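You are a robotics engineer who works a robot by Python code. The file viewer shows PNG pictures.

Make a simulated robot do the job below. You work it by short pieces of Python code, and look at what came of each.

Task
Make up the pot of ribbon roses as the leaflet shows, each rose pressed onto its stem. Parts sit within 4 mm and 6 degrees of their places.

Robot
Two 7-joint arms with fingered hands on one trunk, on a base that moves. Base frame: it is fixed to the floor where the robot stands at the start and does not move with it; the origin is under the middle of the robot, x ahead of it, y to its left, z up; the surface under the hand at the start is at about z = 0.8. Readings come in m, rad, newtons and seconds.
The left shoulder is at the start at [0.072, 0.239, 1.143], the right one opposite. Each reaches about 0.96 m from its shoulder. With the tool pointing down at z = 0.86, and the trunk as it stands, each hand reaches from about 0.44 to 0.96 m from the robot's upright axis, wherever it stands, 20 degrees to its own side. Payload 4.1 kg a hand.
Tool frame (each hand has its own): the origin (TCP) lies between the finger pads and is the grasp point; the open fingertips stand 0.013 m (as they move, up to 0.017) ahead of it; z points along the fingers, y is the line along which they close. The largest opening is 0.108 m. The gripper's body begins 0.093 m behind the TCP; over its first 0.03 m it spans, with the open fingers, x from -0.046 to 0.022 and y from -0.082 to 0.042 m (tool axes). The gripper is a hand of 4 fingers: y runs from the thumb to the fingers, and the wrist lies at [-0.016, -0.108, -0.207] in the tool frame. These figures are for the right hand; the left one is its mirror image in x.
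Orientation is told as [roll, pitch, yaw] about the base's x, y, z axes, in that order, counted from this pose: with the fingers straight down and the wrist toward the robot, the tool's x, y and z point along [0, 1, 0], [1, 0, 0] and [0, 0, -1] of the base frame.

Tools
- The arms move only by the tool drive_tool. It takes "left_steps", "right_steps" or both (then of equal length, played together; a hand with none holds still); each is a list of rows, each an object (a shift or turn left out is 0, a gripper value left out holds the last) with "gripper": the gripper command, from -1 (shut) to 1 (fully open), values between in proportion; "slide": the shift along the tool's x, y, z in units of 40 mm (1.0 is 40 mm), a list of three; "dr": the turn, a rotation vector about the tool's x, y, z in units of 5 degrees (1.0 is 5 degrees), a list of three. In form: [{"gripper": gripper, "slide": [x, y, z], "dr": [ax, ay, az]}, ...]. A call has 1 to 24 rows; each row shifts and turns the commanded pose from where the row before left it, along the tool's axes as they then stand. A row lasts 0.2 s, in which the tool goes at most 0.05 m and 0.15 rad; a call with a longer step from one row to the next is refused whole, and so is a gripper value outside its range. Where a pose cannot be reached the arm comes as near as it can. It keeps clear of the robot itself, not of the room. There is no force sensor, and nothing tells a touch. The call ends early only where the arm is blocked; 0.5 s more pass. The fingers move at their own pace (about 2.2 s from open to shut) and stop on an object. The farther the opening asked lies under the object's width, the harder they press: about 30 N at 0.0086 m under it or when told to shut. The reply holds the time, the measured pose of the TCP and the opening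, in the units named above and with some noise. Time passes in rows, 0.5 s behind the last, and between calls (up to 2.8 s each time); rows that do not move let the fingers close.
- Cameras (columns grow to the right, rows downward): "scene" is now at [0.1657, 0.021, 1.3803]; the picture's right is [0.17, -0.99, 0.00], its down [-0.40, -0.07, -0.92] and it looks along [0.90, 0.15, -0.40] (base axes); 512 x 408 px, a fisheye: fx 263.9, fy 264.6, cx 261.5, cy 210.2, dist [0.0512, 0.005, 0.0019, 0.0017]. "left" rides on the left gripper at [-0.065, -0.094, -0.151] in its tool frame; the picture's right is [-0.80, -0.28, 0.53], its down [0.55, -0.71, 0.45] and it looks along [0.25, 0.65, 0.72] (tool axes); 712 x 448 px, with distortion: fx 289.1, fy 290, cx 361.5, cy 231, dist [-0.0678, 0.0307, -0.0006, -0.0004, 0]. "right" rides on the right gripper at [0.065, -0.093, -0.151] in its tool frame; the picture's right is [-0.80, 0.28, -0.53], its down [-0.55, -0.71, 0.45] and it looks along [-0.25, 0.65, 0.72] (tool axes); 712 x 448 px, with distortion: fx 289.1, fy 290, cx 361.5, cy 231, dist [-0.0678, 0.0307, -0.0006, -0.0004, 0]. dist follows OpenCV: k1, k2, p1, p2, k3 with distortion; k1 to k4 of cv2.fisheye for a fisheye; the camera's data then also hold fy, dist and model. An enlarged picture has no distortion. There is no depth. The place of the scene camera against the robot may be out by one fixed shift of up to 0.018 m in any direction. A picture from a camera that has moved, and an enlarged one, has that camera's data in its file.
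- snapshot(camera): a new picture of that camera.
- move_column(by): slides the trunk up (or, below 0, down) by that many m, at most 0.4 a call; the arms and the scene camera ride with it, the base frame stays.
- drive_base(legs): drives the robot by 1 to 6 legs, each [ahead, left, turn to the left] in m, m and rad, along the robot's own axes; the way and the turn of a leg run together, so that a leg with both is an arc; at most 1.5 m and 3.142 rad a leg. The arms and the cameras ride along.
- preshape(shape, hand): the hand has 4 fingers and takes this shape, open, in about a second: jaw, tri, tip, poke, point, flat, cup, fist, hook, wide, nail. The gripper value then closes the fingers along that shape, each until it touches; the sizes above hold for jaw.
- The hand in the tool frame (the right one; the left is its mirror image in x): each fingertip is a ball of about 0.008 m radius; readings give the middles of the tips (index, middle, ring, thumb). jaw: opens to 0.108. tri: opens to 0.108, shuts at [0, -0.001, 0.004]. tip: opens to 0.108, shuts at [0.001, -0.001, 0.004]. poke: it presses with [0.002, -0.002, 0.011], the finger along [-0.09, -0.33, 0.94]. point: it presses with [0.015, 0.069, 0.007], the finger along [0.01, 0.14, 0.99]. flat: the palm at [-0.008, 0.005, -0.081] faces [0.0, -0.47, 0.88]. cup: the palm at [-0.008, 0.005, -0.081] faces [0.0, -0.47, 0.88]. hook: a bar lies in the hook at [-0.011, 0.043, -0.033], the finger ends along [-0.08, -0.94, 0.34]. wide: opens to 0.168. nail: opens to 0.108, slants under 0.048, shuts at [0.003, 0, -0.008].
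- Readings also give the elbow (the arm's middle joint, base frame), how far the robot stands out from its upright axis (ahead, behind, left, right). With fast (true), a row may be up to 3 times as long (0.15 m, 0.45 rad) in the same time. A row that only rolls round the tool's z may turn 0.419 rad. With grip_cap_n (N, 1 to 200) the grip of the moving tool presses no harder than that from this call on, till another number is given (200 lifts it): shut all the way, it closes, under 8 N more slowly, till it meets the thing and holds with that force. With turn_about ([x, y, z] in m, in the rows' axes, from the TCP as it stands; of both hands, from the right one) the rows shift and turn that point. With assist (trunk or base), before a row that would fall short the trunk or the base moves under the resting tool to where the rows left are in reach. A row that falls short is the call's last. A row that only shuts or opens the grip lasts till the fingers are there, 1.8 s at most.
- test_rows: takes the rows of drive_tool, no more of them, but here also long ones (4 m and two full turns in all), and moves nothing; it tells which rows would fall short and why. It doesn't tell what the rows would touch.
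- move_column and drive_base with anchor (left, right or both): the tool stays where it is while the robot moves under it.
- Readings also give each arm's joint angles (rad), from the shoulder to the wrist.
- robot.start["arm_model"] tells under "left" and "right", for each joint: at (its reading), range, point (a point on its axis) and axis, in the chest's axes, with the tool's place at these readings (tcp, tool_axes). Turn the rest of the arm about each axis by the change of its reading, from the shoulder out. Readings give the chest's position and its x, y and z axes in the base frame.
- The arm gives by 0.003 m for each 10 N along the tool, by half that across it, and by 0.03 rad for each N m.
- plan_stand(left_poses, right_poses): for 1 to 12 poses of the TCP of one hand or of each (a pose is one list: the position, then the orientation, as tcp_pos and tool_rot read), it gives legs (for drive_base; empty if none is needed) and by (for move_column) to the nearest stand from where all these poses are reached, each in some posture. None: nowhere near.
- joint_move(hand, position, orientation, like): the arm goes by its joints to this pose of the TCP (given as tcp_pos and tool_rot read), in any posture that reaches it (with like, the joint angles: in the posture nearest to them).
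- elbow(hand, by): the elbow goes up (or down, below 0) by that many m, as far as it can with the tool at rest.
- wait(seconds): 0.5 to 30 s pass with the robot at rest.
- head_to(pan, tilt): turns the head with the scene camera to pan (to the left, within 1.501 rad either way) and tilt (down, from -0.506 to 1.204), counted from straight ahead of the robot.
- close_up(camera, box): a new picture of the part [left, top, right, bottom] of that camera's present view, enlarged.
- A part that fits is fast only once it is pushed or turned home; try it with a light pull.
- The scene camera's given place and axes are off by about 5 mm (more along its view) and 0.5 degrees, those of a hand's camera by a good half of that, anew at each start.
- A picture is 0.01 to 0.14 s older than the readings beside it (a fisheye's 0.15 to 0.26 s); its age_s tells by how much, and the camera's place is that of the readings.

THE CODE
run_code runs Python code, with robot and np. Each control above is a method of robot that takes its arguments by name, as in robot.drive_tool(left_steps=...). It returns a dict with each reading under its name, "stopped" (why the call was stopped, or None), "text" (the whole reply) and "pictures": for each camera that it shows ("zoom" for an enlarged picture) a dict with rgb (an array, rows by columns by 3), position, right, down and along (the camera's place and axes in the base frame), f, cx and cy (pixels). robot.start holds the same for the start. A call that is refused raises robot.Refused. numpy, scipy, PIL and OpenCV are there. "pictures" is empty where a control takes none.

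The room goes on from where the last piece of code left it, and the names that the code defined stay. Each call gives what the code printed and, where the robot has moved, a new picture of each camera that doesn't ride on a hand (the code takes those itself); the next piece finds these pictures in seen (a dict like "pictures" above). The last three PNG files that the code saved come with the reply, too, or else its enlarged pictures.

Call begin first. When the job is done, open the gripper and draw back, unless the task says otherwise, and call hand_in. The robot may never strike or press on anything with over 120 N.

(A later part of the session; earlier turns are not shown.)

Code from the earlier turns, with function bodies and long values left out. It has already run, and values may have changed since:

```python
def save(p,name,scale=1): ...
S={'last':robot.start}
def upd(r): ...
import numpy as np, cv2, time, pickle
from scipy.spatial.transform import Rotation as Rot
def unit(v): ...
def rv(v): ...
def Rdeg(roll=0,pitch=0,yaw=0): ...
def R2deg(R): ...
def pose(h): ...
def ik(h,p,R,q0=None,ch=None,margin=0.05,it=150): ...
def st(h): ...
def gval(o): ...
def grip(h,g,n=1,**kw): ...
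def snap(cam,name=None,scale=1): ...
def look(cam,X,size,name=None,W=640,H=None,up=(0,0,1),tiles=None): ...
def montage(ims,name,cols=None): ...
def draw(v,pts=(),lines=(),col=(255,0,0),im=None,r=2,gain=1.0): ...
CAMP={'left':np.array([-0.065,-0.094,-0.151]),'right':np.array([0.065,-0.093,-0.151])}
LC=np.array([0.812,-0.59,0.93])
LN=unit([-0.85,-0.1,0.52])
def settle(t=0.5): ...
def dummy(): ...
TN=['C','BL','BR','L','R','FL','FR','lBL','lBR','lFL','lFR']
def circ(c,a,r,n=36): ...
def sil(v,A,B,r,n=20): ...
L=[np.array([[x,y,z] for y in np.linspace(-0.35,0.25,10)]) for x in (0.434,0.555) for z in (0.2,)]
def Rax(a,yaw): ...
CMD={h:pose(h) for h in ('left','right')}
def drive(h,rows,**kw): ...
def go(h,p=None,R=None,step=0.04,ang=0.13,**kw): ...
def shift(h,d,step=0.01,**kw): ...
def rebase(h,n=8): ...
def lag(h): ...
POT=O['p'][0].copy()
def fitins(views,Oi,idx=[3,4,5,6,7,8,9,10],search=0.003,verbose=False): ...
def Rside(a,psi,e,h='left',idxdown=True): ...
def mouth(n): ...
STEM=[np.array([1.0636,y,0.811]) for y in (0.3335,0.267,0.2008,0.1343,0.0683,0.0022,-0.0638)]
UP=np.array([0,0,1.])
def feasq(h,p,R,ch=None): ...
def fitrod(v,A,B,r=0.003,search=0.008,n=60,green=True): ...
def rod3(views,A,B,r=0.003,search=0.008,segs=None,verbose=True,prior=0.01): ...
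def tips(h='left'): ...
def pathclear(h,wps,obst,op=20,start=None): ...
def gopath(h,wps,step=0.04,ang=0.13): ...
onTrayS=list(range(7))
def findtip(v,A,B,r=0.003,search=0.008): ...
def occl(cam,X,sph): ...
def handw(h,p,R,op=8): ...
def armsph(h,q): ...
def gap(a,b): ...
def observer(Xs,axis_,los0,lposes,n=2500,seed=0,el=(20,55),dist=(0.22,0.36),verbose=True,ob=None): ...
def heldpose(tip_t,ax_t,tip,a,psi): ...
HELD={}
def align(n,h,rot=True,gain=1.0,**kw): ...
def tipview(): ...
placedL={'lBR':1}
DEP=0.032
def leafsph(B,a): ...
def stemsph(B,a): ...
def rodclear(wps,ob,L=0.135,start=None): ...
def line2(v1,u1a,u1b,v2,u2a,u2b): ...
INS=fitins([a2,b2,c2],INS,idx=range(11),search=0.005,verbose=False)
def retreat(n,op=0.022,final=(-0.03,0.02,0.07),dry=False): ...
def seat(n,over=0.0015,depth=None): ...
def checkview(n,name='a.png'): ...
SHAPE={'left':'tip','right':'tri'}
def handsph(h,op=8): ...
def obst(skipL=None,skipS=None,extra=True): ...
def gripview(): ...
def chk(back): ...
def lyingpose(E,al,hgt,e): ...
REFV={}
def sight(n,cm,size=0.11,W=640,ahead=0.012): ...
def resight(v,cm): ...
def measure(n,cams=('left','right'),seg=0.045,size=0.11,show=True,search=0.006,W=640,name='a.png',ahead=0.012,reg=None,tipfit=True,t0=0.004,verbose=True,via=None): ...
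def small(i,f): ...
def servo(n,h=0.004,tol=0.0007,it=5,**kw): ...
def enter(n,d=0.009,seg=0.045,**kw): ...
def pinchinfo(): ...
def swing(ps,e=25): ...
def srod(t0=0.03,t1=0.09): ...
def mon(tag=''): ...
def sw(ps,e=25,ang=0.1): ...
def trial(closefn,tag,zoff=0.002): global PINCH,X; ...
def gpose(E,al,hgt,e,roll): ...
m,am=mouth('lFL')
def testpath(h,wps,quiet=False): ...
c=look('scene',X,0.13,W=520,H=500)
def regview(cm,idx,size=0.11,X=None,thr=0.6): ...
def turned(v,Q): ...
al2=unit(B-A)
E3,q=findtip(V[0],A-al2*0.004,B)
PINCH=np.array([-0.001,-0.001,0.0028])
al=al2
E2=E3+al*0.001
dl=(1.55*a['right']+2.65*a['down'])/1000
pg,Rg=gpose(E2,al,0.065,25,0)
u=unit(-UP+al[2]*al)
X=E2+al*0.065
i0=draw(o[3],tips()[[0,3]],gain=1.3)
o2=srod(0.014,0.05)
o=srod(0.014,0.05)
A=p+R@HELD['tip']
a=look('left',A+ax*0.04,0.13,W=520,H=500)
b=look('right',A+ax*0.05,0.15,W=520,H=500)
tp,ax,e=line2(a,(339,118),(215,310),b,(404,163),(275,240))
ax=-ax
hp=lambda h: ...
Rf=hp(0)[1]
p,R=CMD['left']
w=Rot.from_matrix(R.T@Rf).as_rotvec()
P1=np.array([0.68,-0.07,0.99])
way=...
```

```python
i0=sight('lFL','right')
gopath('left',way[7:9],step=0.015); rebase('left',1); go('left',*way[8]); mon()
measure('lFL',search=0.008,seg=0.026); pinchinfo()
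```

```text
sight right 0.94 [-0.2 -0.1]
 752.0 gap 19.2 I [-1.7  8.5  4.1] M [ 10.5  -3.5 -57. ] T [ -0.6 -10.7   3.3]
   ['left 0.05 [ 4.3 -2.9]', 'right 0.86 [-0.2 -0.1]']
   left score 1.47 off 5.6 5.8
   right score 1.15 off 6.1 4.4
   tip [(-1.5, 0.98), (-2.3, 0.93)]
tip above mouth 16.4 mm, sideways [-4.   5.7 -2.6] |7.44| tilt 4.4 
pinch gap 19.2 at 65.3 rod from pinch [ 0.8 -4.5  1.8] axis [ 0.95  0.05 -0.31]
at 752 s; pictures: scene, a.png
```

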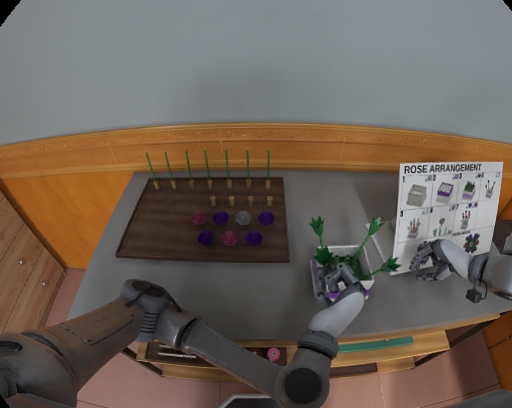

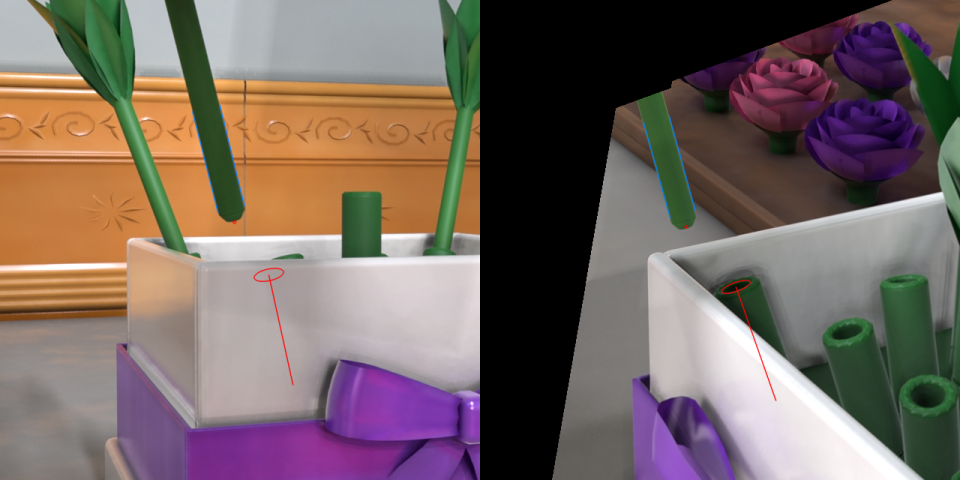

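```python
src=open('lib13.py').read()
src=src.replace("""        elif cm=='left' and via:
""","""        elif cm=='left' and via=='Csil':
            m2,am2=mouth('C'); v2=look(cm,m2-am2*0.006,0.04,W=300,H=300); a_,b_,q,s=fitrod(v2,m2-am2*0.009,m2-am2*0.003,r=0.00575,search=0.005,n=12)
            d=np.array([((a_+b_)/2-m2)@s*1000]); v['position']=v['position']-s*d[0]/1000
        elif cm=='left' and via:
""")
open('lib13.py','w').write(src); _R=REFV; exec(src); REFV=_R
measure('lFL',search=0.008,seg=0.026,via='Csil'); pinchinfo()
align('lFL',0.009); measure('lFL',search=0.005,seg=0.032,via='Csil',tipfit=False,verbose=False); pinchinfo()
print(servo('lFL',seg=0.036,via='Csil')); pinchinfo()
```

```text
['left 1.40 [1.1]', 'right 0.85 [-0.2 -0.1]']
   left score 1.44 off -5.6 -5.4
   right score 1.14 off 0.1 0.0
   tip [(2.1, 0.98), (0.8, 0.94)]
tip above mouth 18.1 mm, sideways [-6.1  0.6 -1.6] |6.36| tilt 4.9 
pinch gap 19.2 at 63.8 rod from pinch [-0.2 -0.3 -0.8] axis [ 0.95  0.04 -0.3 ]
tip above mouth 9.4 mm, sideways [-0.5  1.3 -0.5] |1.44| tilt 0.5 ['left 1.41 [1.5]', 'right 0.82 [-0.2 -0.1]']
pinch gap 19.2 at 63.8 rod from pinch [-0.5 -0.1 -1.5] axis [ 0.95  0.04 -0.31]
tip above mouth 4.6 mm, sideways [ 0.1  0.2 -0. ] |0.23| tilt 0.7 ['left 1.42 [1.3]', 'right 0.79 [-0.2 -0.2]']
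True
pinch gap 19.2 at 63.8 rod from pinch [-0.5 -0.2 -1.5] axis [ 0.95  0.04 -0.31]
at 754 s; pictures: scene, a.png
```

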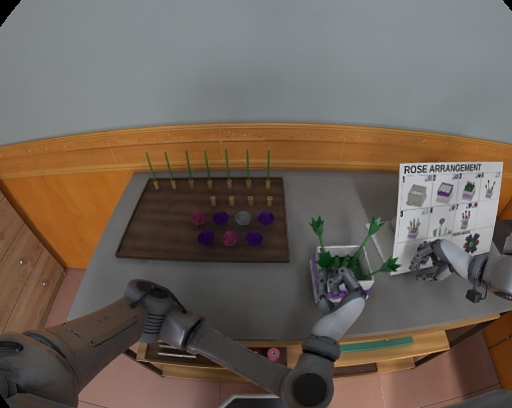

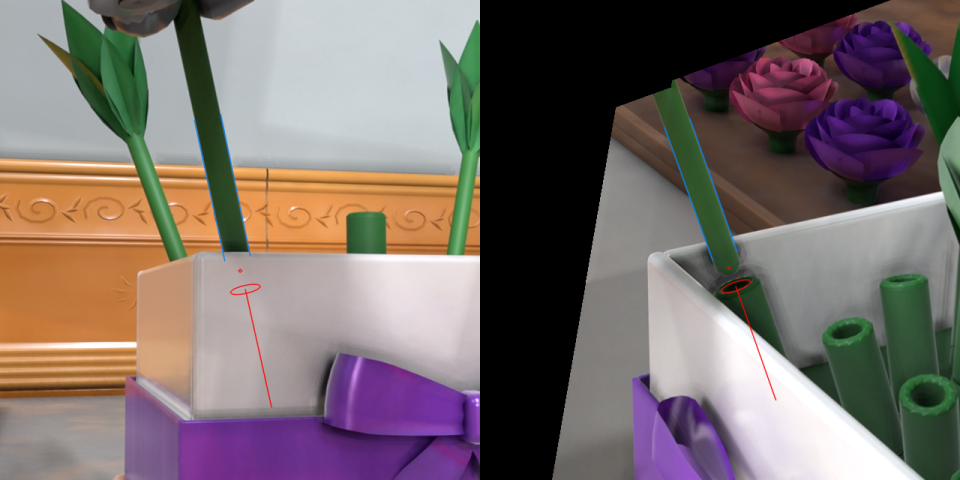

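```python
fin=(CMD['left'][0]-am*(HELD['h']+DEP+0.0015),CMD['left'][1]); H=handw('left',*fin); k=(H[:,2]-H[:,3]).argmin(); print('lowest',H[k],pathclear('left',[fin],obst(),10),testpath('left',[fin]))
enter('lFL',d=0.007,seg=0.04,via='Csil'); pinchinfo()
```

```text
lowest [ 0.4728 -0.1532  0.832   0.027 ] [-10] True
lag [ 1.6  1.3 -3.4]
tip above mouth -9.6 mm, sideways [-0.1 -0.7  0.2] |0.69| tilt 0.7 ['left 0.75 [0.8]', 'right 0.77 [-0.2 -0.1]']
pinch gap 19.2 at 63.9 rod from pinch [-0.5  1.2 -1.6] axis [ 0.96  0.05 -0.29]
at 756 s; pictures: scene, a.png
```

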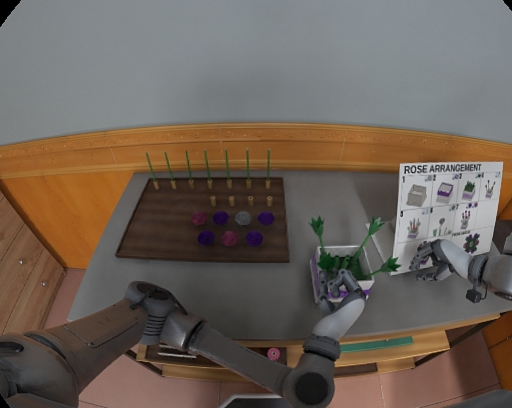

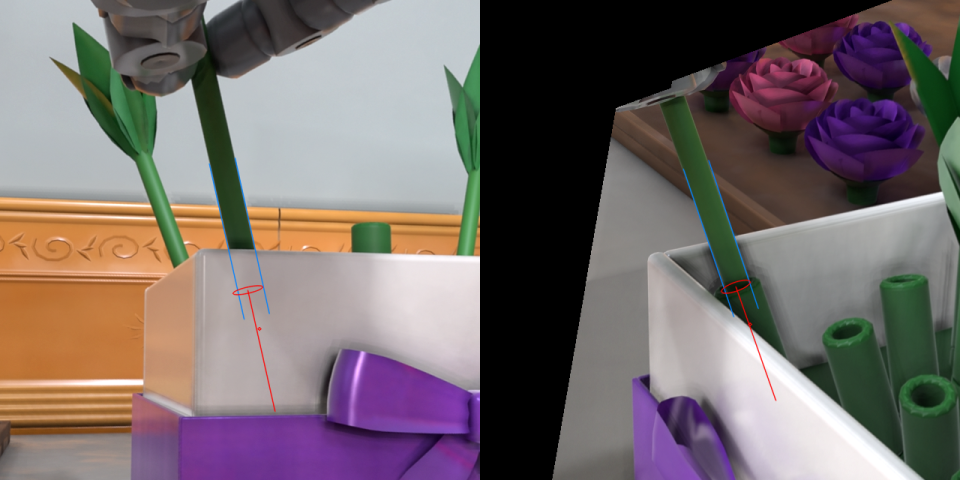

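```python
def clearance(h,p,R,obst,op=8):
    H=handsph(h,op); P=p+H[:,:3]@R.T
    d=np.linalg.norm(P[:,None]-obst[None,:,:3],axis=2)-H[:,3:4]-obst[None,:,3]
    lf=(P-LC)@LN; ly=P[:,1]+0.375; dl=np.maximum(np.maximum(np.maximum(lf,ly),P[:,2]-1.065),P[:,0]-0.93)-H[:,3]
    fl=np.maximum(P[:,2]-np.where(P[:,0]>0.74,0.815,0.802),0.55-P[:,0])-H[:,3]
    return min(d.min(),fl.min(),dl.min(),(1.15-P[:,0]-H[:,3]).min())
print(pathclear('left',[fin],obst(),10))
seat('lFL'); mon(); retreat('lFL',final=(0.02,0.06,0.08)); checkview('lFL')
```

```text
[14]
lag [-0.3  1.  -1.8] [[-0.0017, 0.0085, 0.0041], [0.0105, -0.0035, -0.057], [0.0269, -0.0071, -0.0656], [-0.0006, -0.0107, 0.0033]]
 757.4 gap 19.2 I [-1.7  8.5  4.1] M [ 10.5  -3.5 -57. ] T [ -0.6 -10.7   3.3]
retreat [-0.91 -0.38 -0.19] [ 8. 10. 14. 21. 35.] [15. 14. 16. 22. 31.] [8, -12]
Traceback (most recent call last):
  File "code124", line 9, in <module>
    seat('lFL'); mon(); retreat('lFL',final=(0.02,0.06,0.08)); checkview('lFL')
                        ~~~~~~~^^^^^^^^^^^^^^^^^^^^^^^^^^^^^^
RuntimeError: second leg too close
at 761 s; pictures: scene
```

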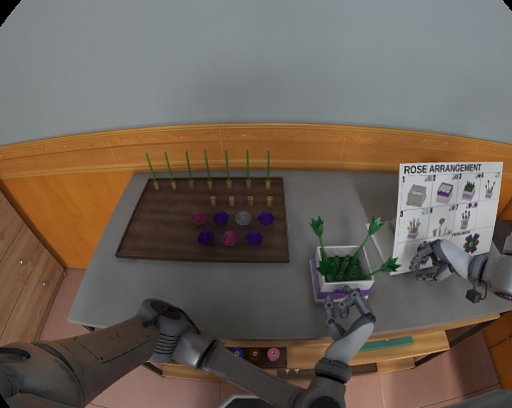

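```python
p,R=CMD['left']; print(p,placedL)
wps=[(p+[-0.005,0,0.11],R),([0.66,-0.10,1.06],R),([0.72,-0.05,1.10],Rdeg(0,0,-50))]
print(pathclear('left',wps,obst(),22)); gopath('left',wps,step=0.025); rebase('left',1); settle()
upd(robot.preshape(shape='tri',hand='left')); SHAPE['left']='tri'; grip('left',gval(0.022))
a=look('left',POT+[0,0,0.02],0.27,W=760,H=700); c=look('scene',POT+[0,0,0.02],0.27,W=760,H=700)
INS=fitins([look(cm,POT,0.15,W=700,H=600) for cm in ('left','right','scene')],INS,idx=range(7),search=0.004)
L=[]
for n in TN[7:]:
    m,am=mouth(n); L+=[circ(m+am*0.053,am,0.005),circ(m+am*0.099,am,0.02)]
montage([draw(v,[],L,gain=1.3) for v in (a,c)],'a.png')
```

```text
[ 0.6136 -0.2048  0.9038] {'lBR': 1, 'lBL': 1, 'lFR': 1, 'lFL': 1}
[8, 32, 93]
left hand would fall short: row 2, 3, 4, 5, 6, 7, 8, 9 (row 2: the arm would meet the robot's body; short by 0.039 m and 0.0 rad; another posture of the arm reaches the last pose; with assist the robot looks for a place from which the rows are in reach)
left f
Traceback (most recent call last):
  File "code125", line 4, in <module>
    print(pathclear('left',wps,obst(),22)); gopath('left',wps,step=0.025); rebase('left',1); settle()
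                                            ~~~~~~^^^^^^^^^^^^^^^^^^^^^^^
RuntimeError: not in reach
at 761 s; pictures: scene
```

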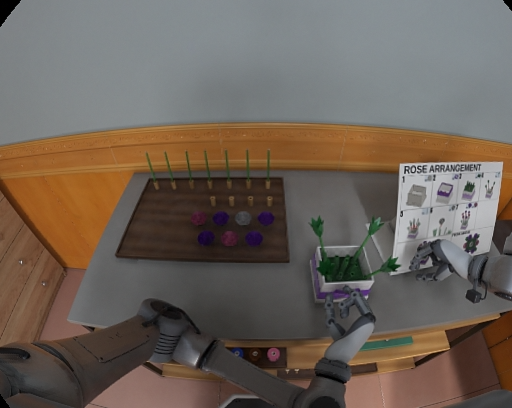

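```python
lib=r'''
def slerp(Ra,Rb,t): return Ra@rv(Rot.from_matrix(Ra.T@Rb).as_rotvec()*t)
def plan(h,goal,ob=None,op=22,minc=7,held=False,n=120,seed=0,tests=25,then=()):
    ob=obst() if ob is None else ob; rg=np.random.default_rng(seed); p0,R0_=CMD[h]; p1,R1=np.array(goal[0],float),goal[1]; C=[]
    for i in range(n):
        if i==0: w=[]
        else:
            t=rg.uniform(0.1,0.7); w=[(p0+(p1-p0)*t+rg.normal(size=3)*0.04+[0,0,0.02],slerp(R0_,R1,np.clip(t+rg.normal()*0.3,0,1))@rv(rg.normal(size=3)*0.15))]
        w=w+[(p1,R1)]; L=sum(np.linalg.norm(b[0]-a[0]) for a,b in zip([(p0,R0_)]+w[:-1],w)); C.append((L,i,w))
    C.sort(key=lambda c:c[0]); k=0
    for L,i,w in C:
        c=pathclear(h,w,ob,op)
        if min(c)<minc or (held and min(rodclear(w,ob))<minc): continue
        k+=1
        if testpath(h,w+list(then),quiet=True): print('plan',len(w),c); return w
        if k>=tests: break
    raise RuntimeError('no plan (%d tested)'%k)
'''
open('lib14.py','w').write(lib); exec(lib)
w=plan('left',([0.62,-0.19,1.03],Rside(UP,-40,40)),minc=6); gopath('left',w,step=0.02); rebase('left',1)
w=plan('left',([0.72,-0.05,1.10],Rdeg(0,0,-50)),minc=20); gopath('left',w); rebase('left',1); settle()
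upd(robot.preshape(shape='tri',hand='left')); SHAPE['left']='tri'; grip('left',gval(0.022))
a=look('left',POT+[0,0,0.02],0.27,W=760,H=700); c=look('scene',POT+[0,0,0.02],0.27,W=760,H=700)
INS=fitins([look(cm,POT,0.15,W=700,H=600) for cm in ('left','right','scene')],INS,idx=range(7),search=0.004)
L=[]
for n in TN[7:]:
    m,am=mouth(n); L+=[circ(m+am*0.053,am,0.005),circ(m+am*0.099,am,0.02)]
montage([draw(v,[],L,gain=1.3) for v in (a,c)],'a.png')
```

```text
plan 2 [7, 6]
plan 1 [44]
15 insert [ -3.194    1.0615 -43.0087] [ 0.16 -0.05  0.16]
at 770 s; pictures: scene, a.png
```

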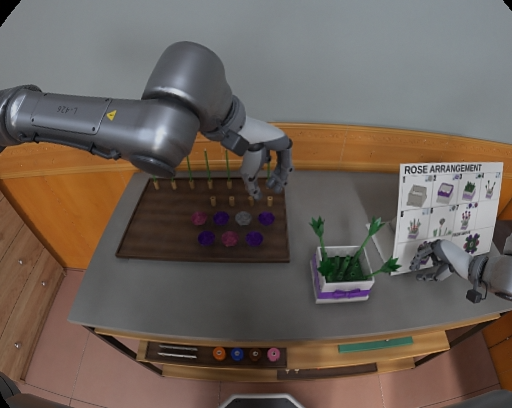

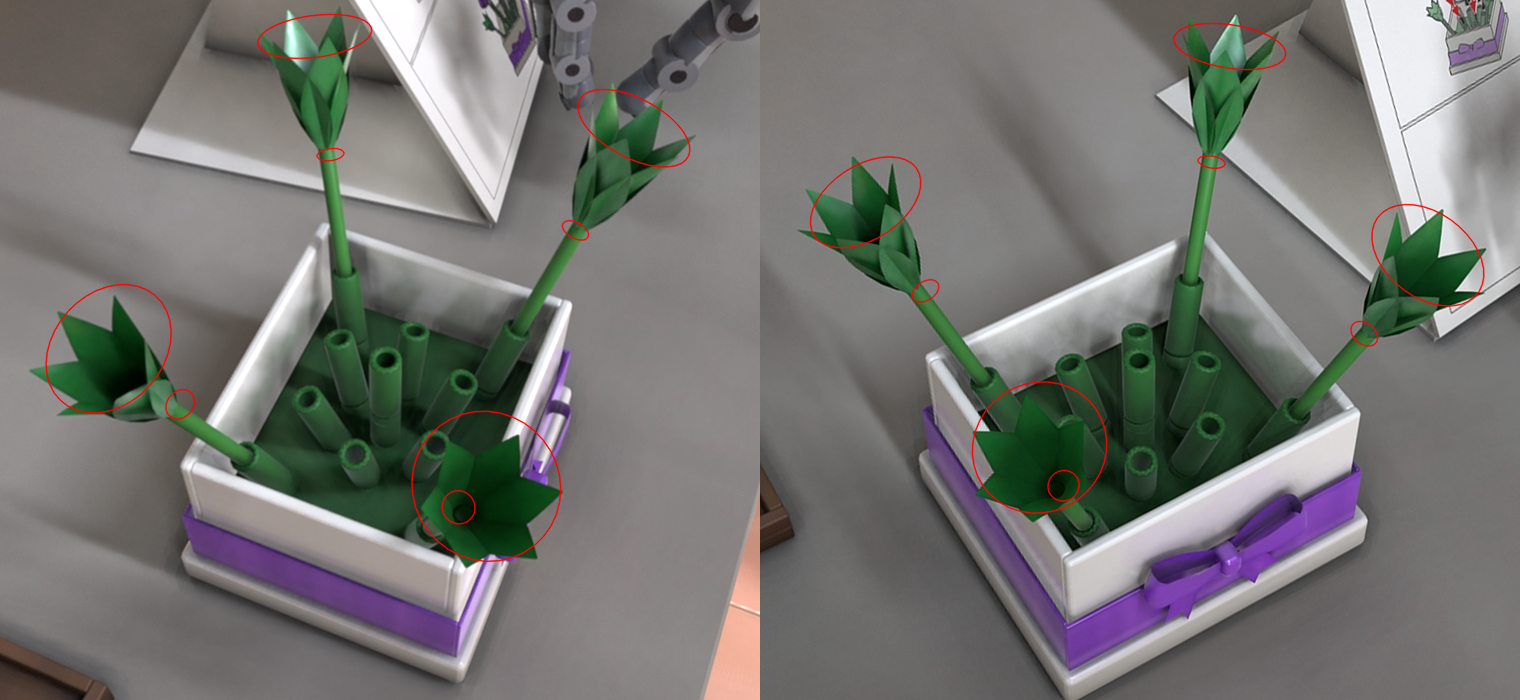

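```python
import os
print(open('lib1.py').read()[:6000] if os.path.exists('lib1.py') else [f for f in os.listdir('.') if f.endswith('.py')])
s=snap('scene'); save(s,'a.png')
v=look('scene',[0.79,-0.45,0.94],0.3,W=900,H=900); save(v,'b.png')
v=look('scene',[0.93,0.1,0.85],0.55,W=1000,H=700); save(v,'c.png')
```

```text
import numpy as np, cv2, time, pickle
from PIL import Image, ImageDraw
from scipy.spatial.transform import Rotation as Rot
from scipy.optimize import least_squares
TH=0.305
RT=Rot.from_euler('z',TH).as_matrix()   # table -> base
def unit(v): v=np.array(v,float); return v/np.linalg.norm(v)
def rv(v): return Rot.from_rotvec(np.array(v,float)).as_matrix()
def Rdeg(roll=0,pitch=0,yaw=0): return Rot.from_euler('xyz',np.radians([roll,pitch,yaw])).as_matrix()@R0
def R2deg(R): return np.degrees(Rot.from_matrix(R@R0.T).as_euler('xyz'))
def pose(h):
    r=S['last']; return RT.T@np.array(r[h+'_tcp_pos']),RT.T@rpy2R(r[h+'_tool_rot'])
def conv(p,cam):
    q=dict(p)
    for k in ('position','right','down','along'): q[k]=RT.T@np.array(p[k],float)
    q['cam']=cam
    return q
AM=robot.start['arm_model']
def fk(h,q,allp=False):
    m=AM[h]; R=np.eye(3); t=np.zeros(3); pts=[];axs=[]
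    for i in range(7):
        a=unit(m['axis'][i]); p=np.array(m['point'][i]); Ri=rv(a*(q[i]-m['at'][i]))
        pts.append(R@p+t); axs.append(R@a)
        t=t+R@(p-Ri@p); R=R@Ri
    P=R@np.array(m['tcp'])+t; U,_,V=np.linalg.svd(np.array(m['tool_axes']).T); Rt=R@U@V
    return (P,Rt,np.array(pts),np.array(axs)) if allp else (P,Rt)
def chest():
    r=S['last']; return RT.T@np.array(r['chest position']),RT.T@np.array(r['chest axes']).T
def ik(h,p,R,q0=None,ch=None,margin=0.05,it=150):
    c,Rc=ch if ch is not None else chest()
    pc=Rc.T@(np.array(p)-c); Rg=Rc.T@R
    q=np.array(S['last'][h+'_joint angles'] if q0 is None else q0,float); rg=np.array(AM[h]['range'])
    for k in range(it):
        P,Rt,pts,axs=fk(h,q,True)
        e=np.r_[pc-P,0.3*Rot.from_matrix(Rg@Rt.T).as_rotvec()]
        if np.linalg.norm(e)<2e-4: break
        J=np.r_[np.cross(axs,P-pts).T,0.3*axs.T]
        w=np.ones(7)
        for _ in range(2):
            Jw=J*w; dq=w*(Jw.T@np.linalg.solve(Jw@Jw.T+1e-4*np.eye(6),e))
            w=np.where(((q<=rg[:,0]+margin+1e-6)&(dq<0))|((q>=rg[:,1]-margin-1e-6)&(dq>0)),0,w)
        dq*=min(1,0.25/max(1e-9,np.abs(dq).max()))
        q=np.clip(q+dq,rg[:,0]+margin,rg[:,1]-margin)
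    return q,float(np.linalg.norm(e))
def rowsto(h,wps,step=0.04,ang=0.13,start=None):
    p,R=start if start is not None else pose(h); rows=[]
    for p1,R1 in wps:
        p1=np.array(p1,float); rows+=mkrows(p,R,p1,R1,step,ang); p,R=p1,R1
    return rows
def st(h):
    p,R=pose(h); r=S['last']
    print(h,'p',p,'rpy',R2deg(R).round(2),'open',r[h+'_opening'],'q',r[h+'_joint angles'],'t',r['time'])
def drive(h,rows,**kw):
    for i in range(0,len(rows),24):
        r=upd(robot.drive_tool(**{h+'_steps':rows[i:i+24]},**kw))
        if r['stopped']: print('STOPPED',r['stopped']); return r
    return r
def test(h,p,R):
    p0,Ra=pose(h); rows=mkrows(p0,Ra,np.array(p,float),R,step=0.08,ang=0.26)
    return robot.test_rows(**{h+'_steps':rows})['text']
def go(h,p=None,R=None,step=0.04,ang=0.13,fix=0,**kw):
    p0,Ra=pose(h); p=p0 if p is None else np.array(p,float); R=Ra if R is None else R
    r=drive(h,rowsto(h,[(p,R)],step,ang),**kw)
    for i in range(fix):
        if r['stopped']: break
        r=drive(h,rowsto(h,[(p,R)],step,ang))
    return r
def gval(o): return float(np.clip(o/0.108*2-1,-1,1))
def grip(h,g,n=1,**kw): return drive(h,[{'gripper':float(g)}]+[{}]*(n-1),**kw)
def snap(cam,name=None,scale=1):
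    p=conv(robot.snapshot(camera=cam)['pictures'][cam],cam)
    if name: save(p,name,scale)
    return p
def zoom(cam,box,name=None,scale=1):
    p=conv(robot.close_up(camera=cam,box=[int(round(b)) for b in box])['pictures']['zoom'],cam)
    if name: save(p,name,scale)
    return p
at 770 s; pictures: a.png, b.png, c.png
```

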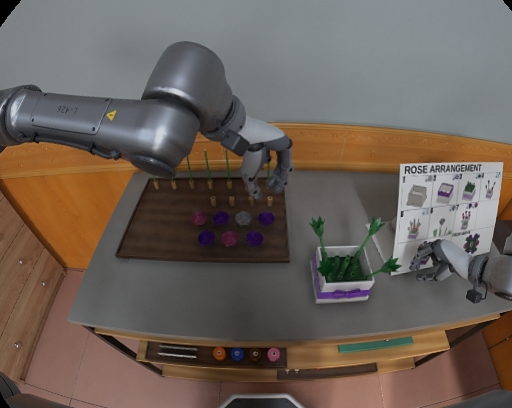

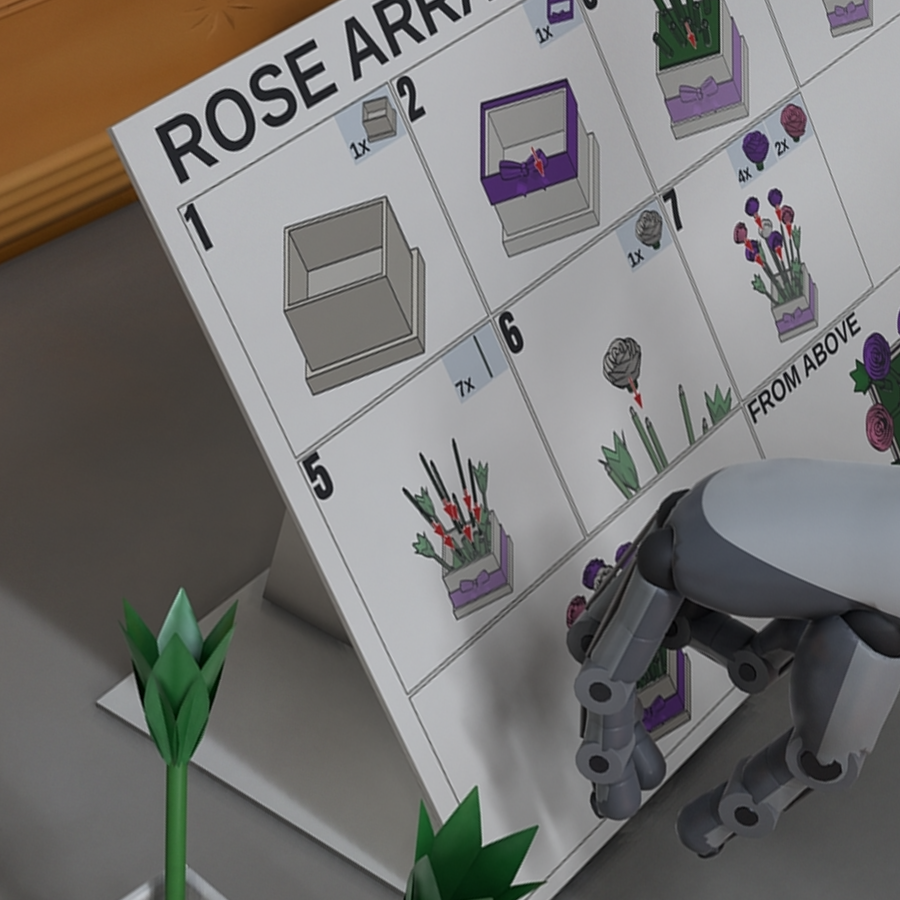

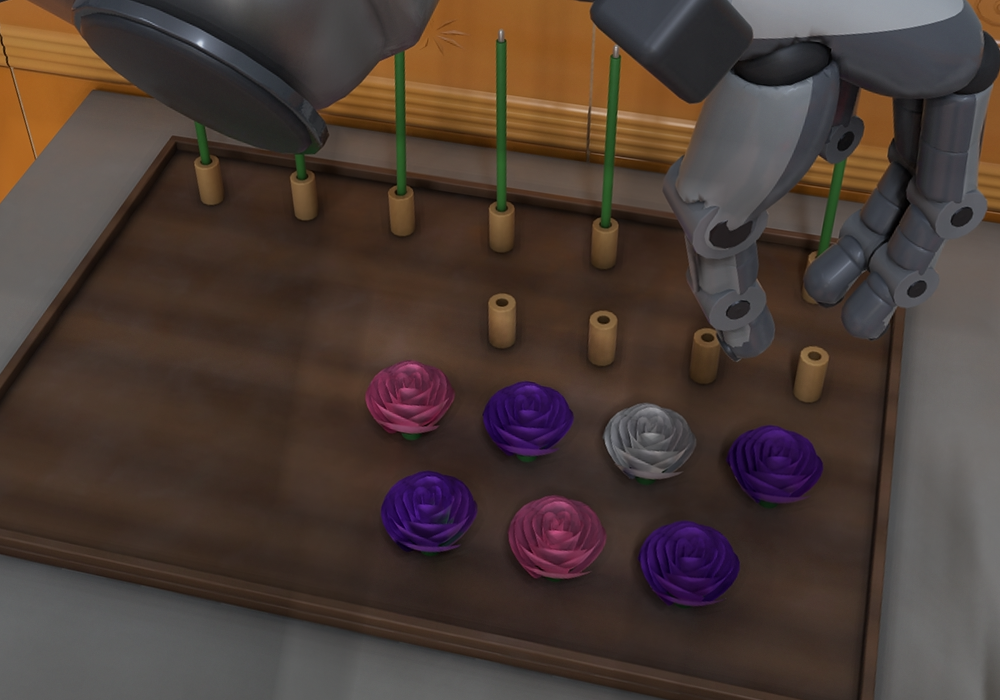

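```python
src='''
PINCH=np.array([0,0.0015,0.0035])
def Qto(a,b):
    a=unit(a);b=unit(b); w=np.cross(a,b); s=np.linalg.norm(w)
    return rv(w/s*np.arctan2(s,a@b)) if s>1e-9 else np.eye(3)
def heldpose(tip_t,ax_t,tip,a,psi):
    R=Rax(a,psi)@Qto(ax_t,[0,0,-1]); return tip-R@tip_t,R
def toppose(B,a,hgt,yaw):
    R=Rax(a,yaw); return B+a*hgt-R@PINCH,R
'''
open('lib15.py','w').write(src); exec(src)
print(R2deg(Rax(UP,20)), R2deg(Rax(mouth('L')[1],0)), Rax(mouth('L')[1],0)[:,2], mouth('L')[1])
SN=['BL','BR','L','R','FL','FR','C']
ys=list(range(-100,41,10))
print('   ',''.join('%4d'%y for y in ys))
for n in SN:
    m,am=mouth(n); o=[obst()]+[stemsph(mouth(k)[0]-mouth(k)[1]*DEP,mouth(k)[1]) for k in SN if k!=n and k!='C']; ob=np.concatenate(o); s='';s2=''
    for y in ys:
        p,R=toppose(m-am*DEP,am,0.128,y); p2,_=toppose(m+am*0.06,am,0.128,y)
        c=clearance('left',p,R,ob,20)*1000
        s+=('%4d'%min(c,99) if feasq('left',p,R) is not None and feasq('left',p2,R) is not None else '   .')
    print('%-3s'%n,s)
st('left'); st('right')
```

```text
[ 0.  0. 20.] [-16.0442  -0.0882   0.0124] [ 0.0015 -0.2764 -0.961 ] [-0.0015  0.2764  0.961 ]
    -100 -90 -80 -70 -60 -50 -40 -30 -20 -10   0  10  20  30  40
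BL   -10  -9  -9  -5  -1   2   7  11  14  10   6   2  -1  -6  -8
BR    -9 -10  -8  -9  -8 -11  -7  -5  -2   1   5   9  13  11   7
L     22  24  23  19  15  11   7   4   3   1   1   2   4   4   3
R     13  17  14  10   6   3   1   2   2   4   3   3   3   3   .
FL    -8  -9  -9 -11  -7  -6   .   .   .  10  13  10   .   .   .
FR    -9  -9 -10  -8  -9  -5  -1   2   6   9  13  11   7   2   .
C     23  24  25  26  24  23  23  24  25  26  24  23  23  24  25
left p [ 0.7197 -0.0495  1.099 ] rpy [ -0.23   0.06 -49.79] open 0.0236 q [1.614, 0.96, -1.323, 2.405, 1.173, -1.065, 1.082] t 769.9
right p [ 0.6741 -0.4322  0.8756] rpy [ 10.54 -14.04  13.18] open 0.0101 q [-0.002, 1.773, -0.55, 2.129, -2.51, 0.134, -2.025] t 769.9
at 770 s; pictures: none, as the robot has not moved
```

```python
def stemof(k): m,a=mouth(k); return stemsph(m-a*DEP,a)
def leafof(k): m,a=mouth(k); return leafsph(m-a*DEP,a)
print('      ',''.join('%4d'%y for y in ys))
for n in SN:
    m,am=mouth(n)
    for k in ['base']+[k for k in SN if k!=n]:
        ob=obst() if k=='base' else stemof(k); s=''; cs=[]
        for y in ys:
            p,R=toppose(m-am*DEP,am,0.128,y); c=gap(handw('left',p,R,20),ob)*1000; cs.append(c); s+='%4d'%min(c,99)
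        if k=='base' or min(cs)<12: print('%-2s %-4s'%(n,k),s)
    print()
```

```text
-100 -90 -80 -70 -60 -50 -40 -30 -20 -10   0  10  20  30  40
BL base  -10  -9  -9  -5  -1   2   7  11  14  10   6   2  -1  -6  -8

BR base   -9 -10  -8  -9  -8 -11  -7  -5  -2   1   5   9  13  11   7

L  base   22  26  23  19  15  11   7   4   3   1   1   2   4   4   3
L  C      11  14  19  20  21  24  26  30  32  35  38  42  41  38  35

R  base   13  17  14  10   6   3   1   2   2   4   3   3   3   3   6

FL base   -8  -9  -9 -11  -7  -6  -2   1   5  10  13  10   7   3   0
FL C      24  20  19  20  16  12  11  14  19  20  21  24  26  30  32

FR base   -9  -9 -10  -8  -9  -5  -1   2   6   9  13  11   7   2  -1
FR C      34  32  30  29  29  27  24  20  19  20  16  12  11  14  19

C  base   45  45  43  42  43  44  44  44  45  46  47  45  43  42  43
at 770 s; pictures: none, as the robot has not moved
```

```python
src='''
def overS(k,yaw=0,hgt=0.128):
    B=STEM[k]; pg,Rg=toppose(B,UP,hgt,yaw); pre=pg+UP*0.055
    w=plan('left',(pre,Rg),obst(),op=22,then=[(pg,Rg)],minc=8)
    grip('left',gval(0.022)); gopath('left',w); rebase('left',1); go('left',pre,Rg); rebase('left',2)
    HELD.update(kind='S',k=k,B=B,hgt=hgt,pg=pg,Rg=Rg)
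def seeS(k,cams=('left','scene'),h0=0.085,h1=0.14):
    B=STEM[k]; ims=[]; V=[]
    for cm in cams:
        v=look(cm,B+UP*0.09,0.2,W=500,H=640); V.append(v); a_,b_,q,s=fitrod(v,B+UP*h0,B+UP*h1,search=0.011); a2,b2,q2,s=fitrod(v,B+UP*0.032,B+UP*0.07,search=0.008)
        print('  ',cm,'low %.1f (%.2f) top %.1f (%.2f)'%((a2-B)@s*1000,q2,(b_-B)@s*1000,q),'s',s.round(2))
        ims.append(draw(v,tips(),[circ(B+UP*0.1495,UP,0.005),circ(B+UP*0.026,UP,0.007)],gain=1.3))
    return ims,V
'''
open('lib15.py','a').write(src); exec(src)
overS(6); ims,V=seeS(6); montage(ims,'a.png'); st('left')
```

```text
plan 1 [23]
   left low -1.5 (1.19) top -1.3 (1.18) s [-0.58  0.81  0.  ]
   scene low -1.2 (1.32) top -1.1 (1.41) s [ 0.04  1.   -0.  ]
left p [ 1.0641 -0.0654  0.995 ] rpy [-0.11 -0.52  0.11] open 0.022 q [1.55, 0.367, -1.475, 1.098, 1.04, -1.089, 1.23] t 773.2
at 773 s; pictures: scene, a.png
```

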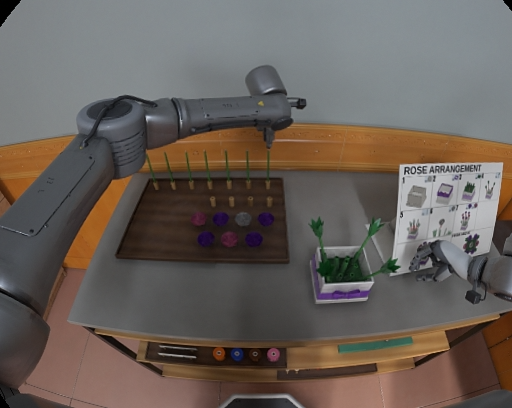

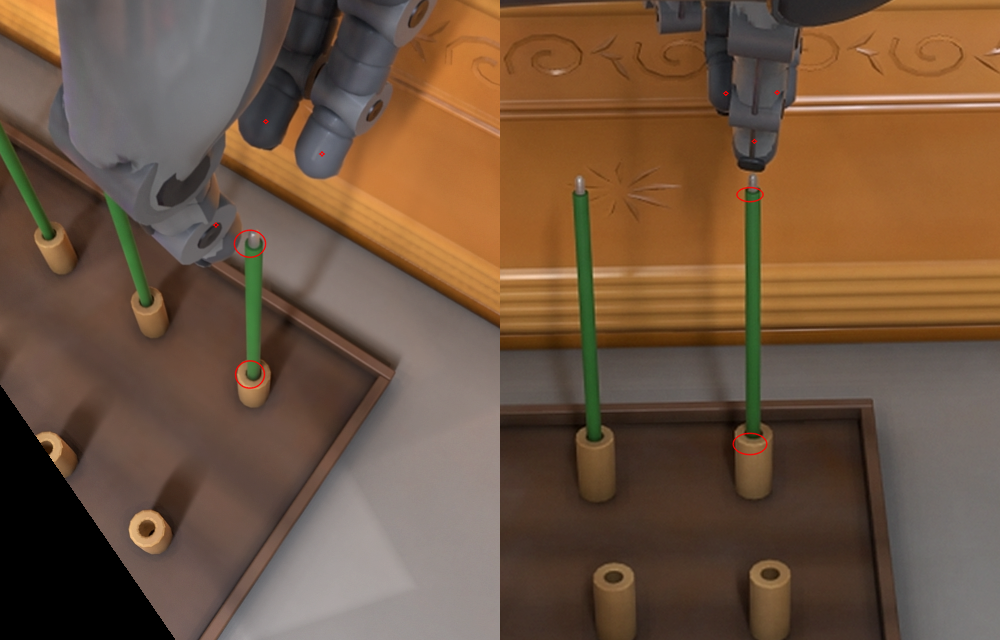

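```python
src='''
def ft(): return (np.array(S['last']['left_fingertips'])[[0,1,3]]*1000).round(1).tolist()
def takeS(d=(0,0,0),cap=1.1):
    d=np.array(d,float); pg,Rg=HELD['pg']+d,HELD['Rg']; B=HELD['B']+d
    go('left',pg+UP*0.04,Rg,step=0.015); go('left',pg+UP*0.012,Rg,step=0.012); rebase('left',3); go('left',pg,Rg,step=0.006); print('lag',lag('left'))
    a0=look('left',B+UP*0.115,0.1,W=450,H=540); im0=draw(a0,tips(),[circ(B+UP*0.1495,UP,0.005)],gain=1.3)
    r=grip('left',-1,n=3,grip_cap_n=cap); print('closed',r['left_opening'],ft())
    p,R=pose('left'); HELD.update(tip=R.T@(B-p),ax=R.T@UP)
    shift('left',[0,0,0.012],step=0.004); print('lifted 12',ft())
    shift('left',[0,0,0.036],step=0.008); print('lifted 48',ft())
    p,R=pose('left'); a1=look('left',p+R@[0,0,0.05],0.16,W=450,H=540); a2=look('scene',p+R@[0,0,0.06],0.22,W=450,H=540)
    A=p+R@HELD['tip']; ax=R@HELD['ax']
    return [im0]+[draw(v,[A,A+ax*0.1495],gain=1.3) for v in (a1,a2)]
'''
open('lib15.py','a').write(src); exec(src)
ims=takeS((0.0003,-0.0013,0)); montage(ims,'a.png')
```

```text
lag [1.5 0.2 0.2]
closed 0.0 [[-10.1, 6.3, 5.2], [9.8, 5.7, 3.9], [-2.0, -4.0, 2.7]]
lifted 12 [[-10.1, 6.3, 5.2], [9.8, 5.7, 3.9], [-2.0, -4.0, 2.7]]
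lifted 48 [[-10.1, 6.3, 5.2], [9.8, 5.7, 3.9], [-2.0, -4.0, 2.7]]
at 781 s; pictures: scene, a.png
```

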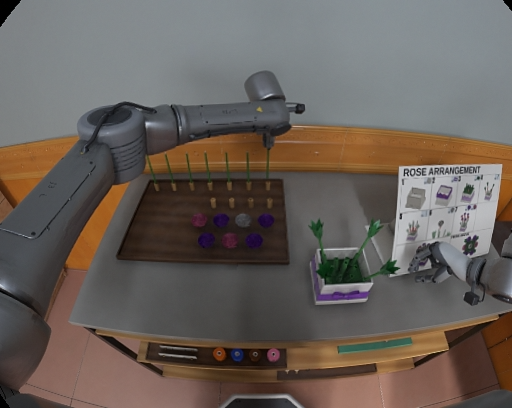

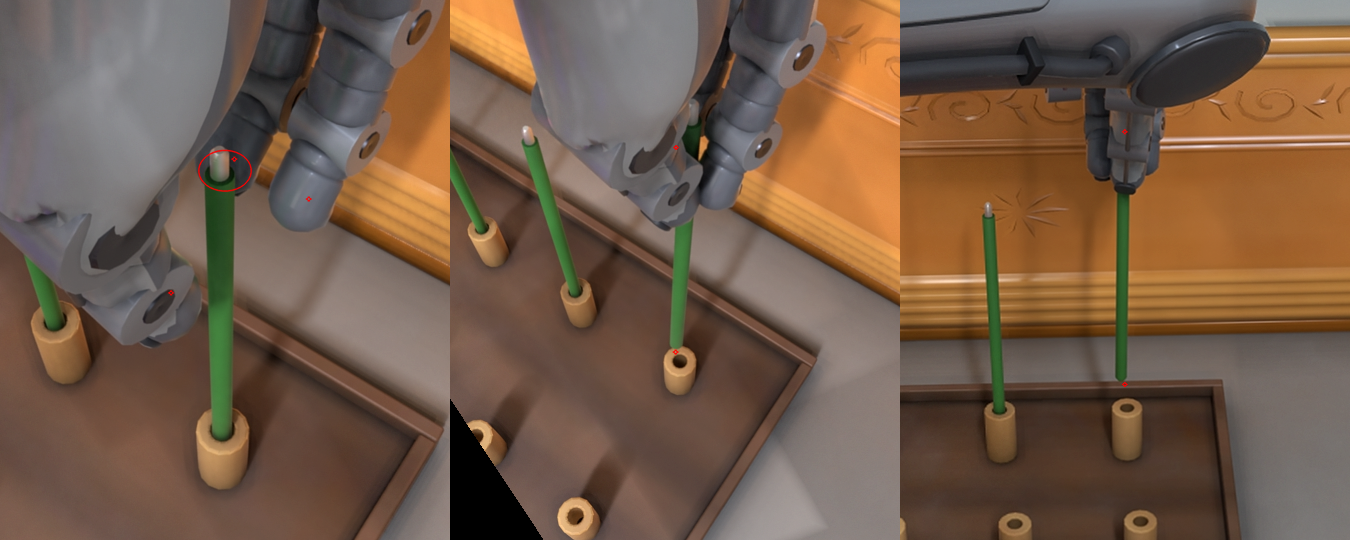

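```python
onTrayS.remove(6)
src='''
def inhandS(cams=('left','scene'),search=0.012,upd_=True):
    p,R=pose('left'); A=p+R@HELD['tip']; ax=R@HELD['ax']
    V=[look(cm,A+ax*0.06,0.13 if cm=='left' else 0.17,W=480,H=640,up=ax) for cm in cams]
    A1,B1=rod3(V,A+ax*0.006,A+ax*0.095,search=search,prior=0.005); ax1=unit(B1-A1); tp=A1-ax1*0.006
    T=[findtip(v,tp,B1,search=0.007) for v in V]; print('   tip',[(round(float((t-tp)@ax1*1000),1),round(q,2)) for t,q in T])
    w=np.array([q**3*np.linalg.norm(np.cross(ax1,v['along']))**2+1e-6 for (t,q),v in zip(T,V)]); tp=(np.array([t for t,q in T])*w[:,None]).sum(0)/w.sum()
    print('in hand tip',(R.T@(tp-p)*1000).round(1),'axis',(R.T@ax1).round(3),'turned %.1f'%np.degrees(np.arccos(min(1,ax@ax1))),ft())
    if upd_: HELD.update(tip=R.T@(tp-p),ax=R.T@ax1)
    return [draw(v,[tp],list(sil(v,tp+ax1*0.003,B1,0.003,2)),gain=1.3) for v in V]
'''
open('lib15.py','a').write(src); exec(src)
i1=inhandS()
shift('left',[-0.05,0.0,0.03],step=0.015)
i2=inhandS()
p,R=pose('left'); v=look('left',p+R@[0,0,0.0],0.06,W=480,H=640)
montage(i2+[draw(v,tips(),gain=1.4)],'a.png')
```

```text
left score 1.05 off -0.1 -2.1
   scene score 1.41 off 1.8 0.9
   tip [(0.6, 0.68), (1.0, 0.8)]
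in hand tip [  1.8   3.3 131. ] axis [-0.013  0.025 -1.   ] turned 1.5 [[-10.1, 6.3, 5.2], [9.8, 5.7, 3.9], [-2.0, -4.0, 2.7]]
   left score 1.03 off 1.9 1.1
   scene score 1.39 off 0.0 0.0
   tip [(0.6, 0.57), (1.3, 0.78)]
in hand tip [  2.1  -0.  129.7] axis [-0.014  0.04  -0.999] turned 0.9 [[-10.1, 6.3, 5.2], [9.8, 5.7, 3.9], [-2.0, -4.0, 2.7]]
at 782 s; pictures: scene, a.png
```

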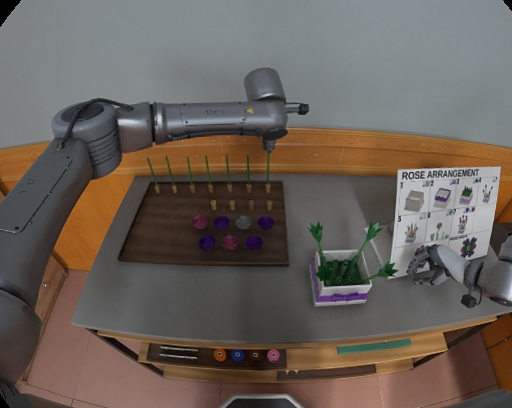

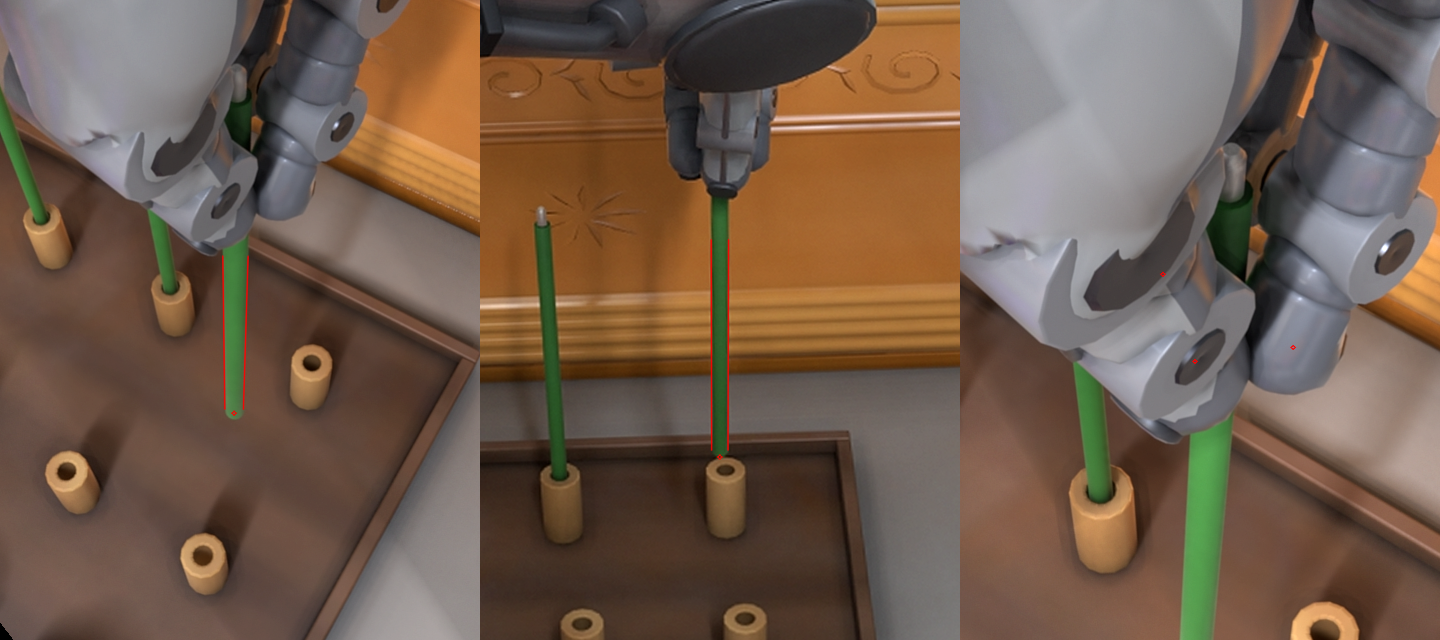

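```python
src='''
def carryS(n,psi,h0=0.022,newobs=True,minclear=4,sights=('right',),**kw):
    m,am=mouth(n); hp=lambda h:heldpose(HELD['tip'],HELD['ax'],m+am*h,am,psi)
    pre,fin,hi,hi2=hp(h0),hp(-DEP),hp(0.06),hp(kw.pop('h2',0.13)); ob=obst()
    c=pathclear('left',[hi,pre,fin],ob,12,start=hi2); c2=rodclear([hi,pre],ob,start=hi2); print('clear hand',c,'part',c2)
    if min(c+c2)<minclear: raise RuntimeError('too close')
    if newobs:
        OB=observer([m,m+am*0.035],am,unit(m-(pre[0]+pre[1]@CAMP['left'])),[pre,fin,hi,hi2],**kw)
        if OB is None: raise RuntimeError('no observer')
        gopath('right',[OB]); rebase('right',1)
    ims=[sight(n,cm) for cm in sights]; montage([small(i,0.6) for i in ims],'b.png')
    w=plan('left',hi2,ob,op=12,minc=14,held=True,then=[hi,pre,fin])
    gopath('left',w,step=0.022,ang=0.08); rebase('left',1); print(ft()); gopath('left',[hi,pre],step=0.02); rebase('left',1); go('left',*pre); print(ft())
'''
open('lib15.py','a').write(src); exec(src)
HELD['tip']=np.array([0.002,0.002,0.1305])
go('left',[1.0,-0.08,1.12],step=0.02)
carryS('BL',-20,sights=('right','scene'))
V=measure('BL',cams=('left','right','scene'),search=0.01,seg=0.04)
```

```text
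clear hand [72, 36, 7] part [19, 16]
no observer 119
Traceback (most recent call last):
  File "code138", line 18, in <module>
    carryS('BL',-20,sights=('right','scene'))
    ~~~~~~^^^^^^^^^^^^^^^^^^^^^^^^^^^^^^^^^^^
RuntimeError: no observer
at 784 s; pictures: scene
```

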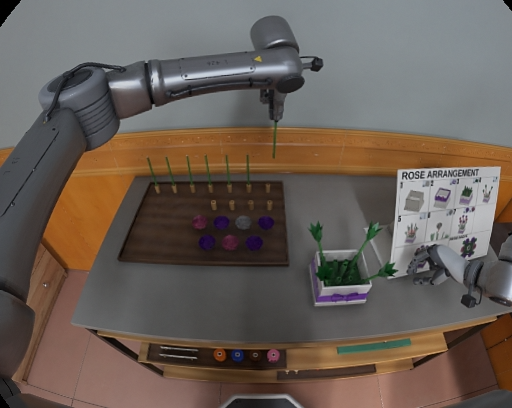

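```python
print(ft()); ob=obst()
print('right clearance now',clearance('right',*CMD['right'],ob,10))
n='BL'; m,am=mouth(n)
pr=lambda d,a:unit(d-(d@a)*a)
cr=CMD['right'][0]+CMD['right'][1]@CAMP['right']; print('right cam',cr)
cs=snap('scene')['position']; print('scene cam',cs)
for k,y in [('BL',-20),('BR',20),('L',-70),('R',-80),('FL',0),('FR',0),('C',-40)]:
    m,am=mouth(k); pre=heldpose(HELD['tip'],HELD['ax'],m+am*0.005,am,y); cl=pre[0]+pre[1]@CAMP['left']
    L=[pr(m-c,am) for c in (cl,cr,cs)]
    ql,e=ik('left',*pre); LS=np.concatenate([handw('left',*pre),armsph('left',ql)])
    print(k,'sin l-r %.2f l-s %.2f r-s %.2f'%tuple(np.linalg.norm(np.cross(L[i],L[j])) for i,j in ((0,1),(0,2),(1,2))),'occl l %.0f r %.0f s %.0f, arm-scene %.0f'%(occl(cl,m+am*0.004,ob)*1e3,occl(cr,m+am*0.004,ob)*1e3,occl(cs,m+am*0.004,ob)*1e3,occl(cs,m,LS)*1e3))
v=look('right',POT+[0,0,0.02],0.2,W=800,H=700); v2=look('scene',POT+[0,0,0.02],0.2,W=700,H=700)
montage([draw(x,[],[circ(*mouth(k),0.0035) for k in SN],gain=1.3) for x in (v,v2)],'a.png'); snap('right','b.png')
```

```text
[[-10.1, 6.3, 5.2], [9.8, 5.7, 3.9], [-2.0, -4.0, 2.7]]
right clearance now 0.05129039285005885
right cam [ 0.5403 -0.4262  1.0091]
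scene cam [ 0.3774 -0.042   1.4214]
BL sin l-r 0.58 l-s 0.40 r-s 0.86 occl l 13 r -2 s 10, arm-scene 74
BR sin l-r 0.25 l-s 0.99 r-s 0.92 occl l 13 r 10 s 10, arm-scene 91
L sin l-r 0.99 l-s 0.61 r-s 0.86 occl l 5 r 9 s -0, arm-scene 52
R sin l-r 1.00 l-s 0.01 r-s 1.00 occl l 13 r 10 s 12, arm-scene 77
FL sin l-r 0.57 l-s 0.90 r-s 0.99 occl l 13 r 11 s 9, arm-scene -49
FR sin l-r 0.45 l-s 1.00 r-s 0.88 occl l 13 r 8 s 13, arm-scene 7
C sin l-r 0.86 l-s 0.38 r-s 0.99 occl l 13 r -5 s 13, arm-scene 54
at 784 s; pictures: a.png, b.png
```

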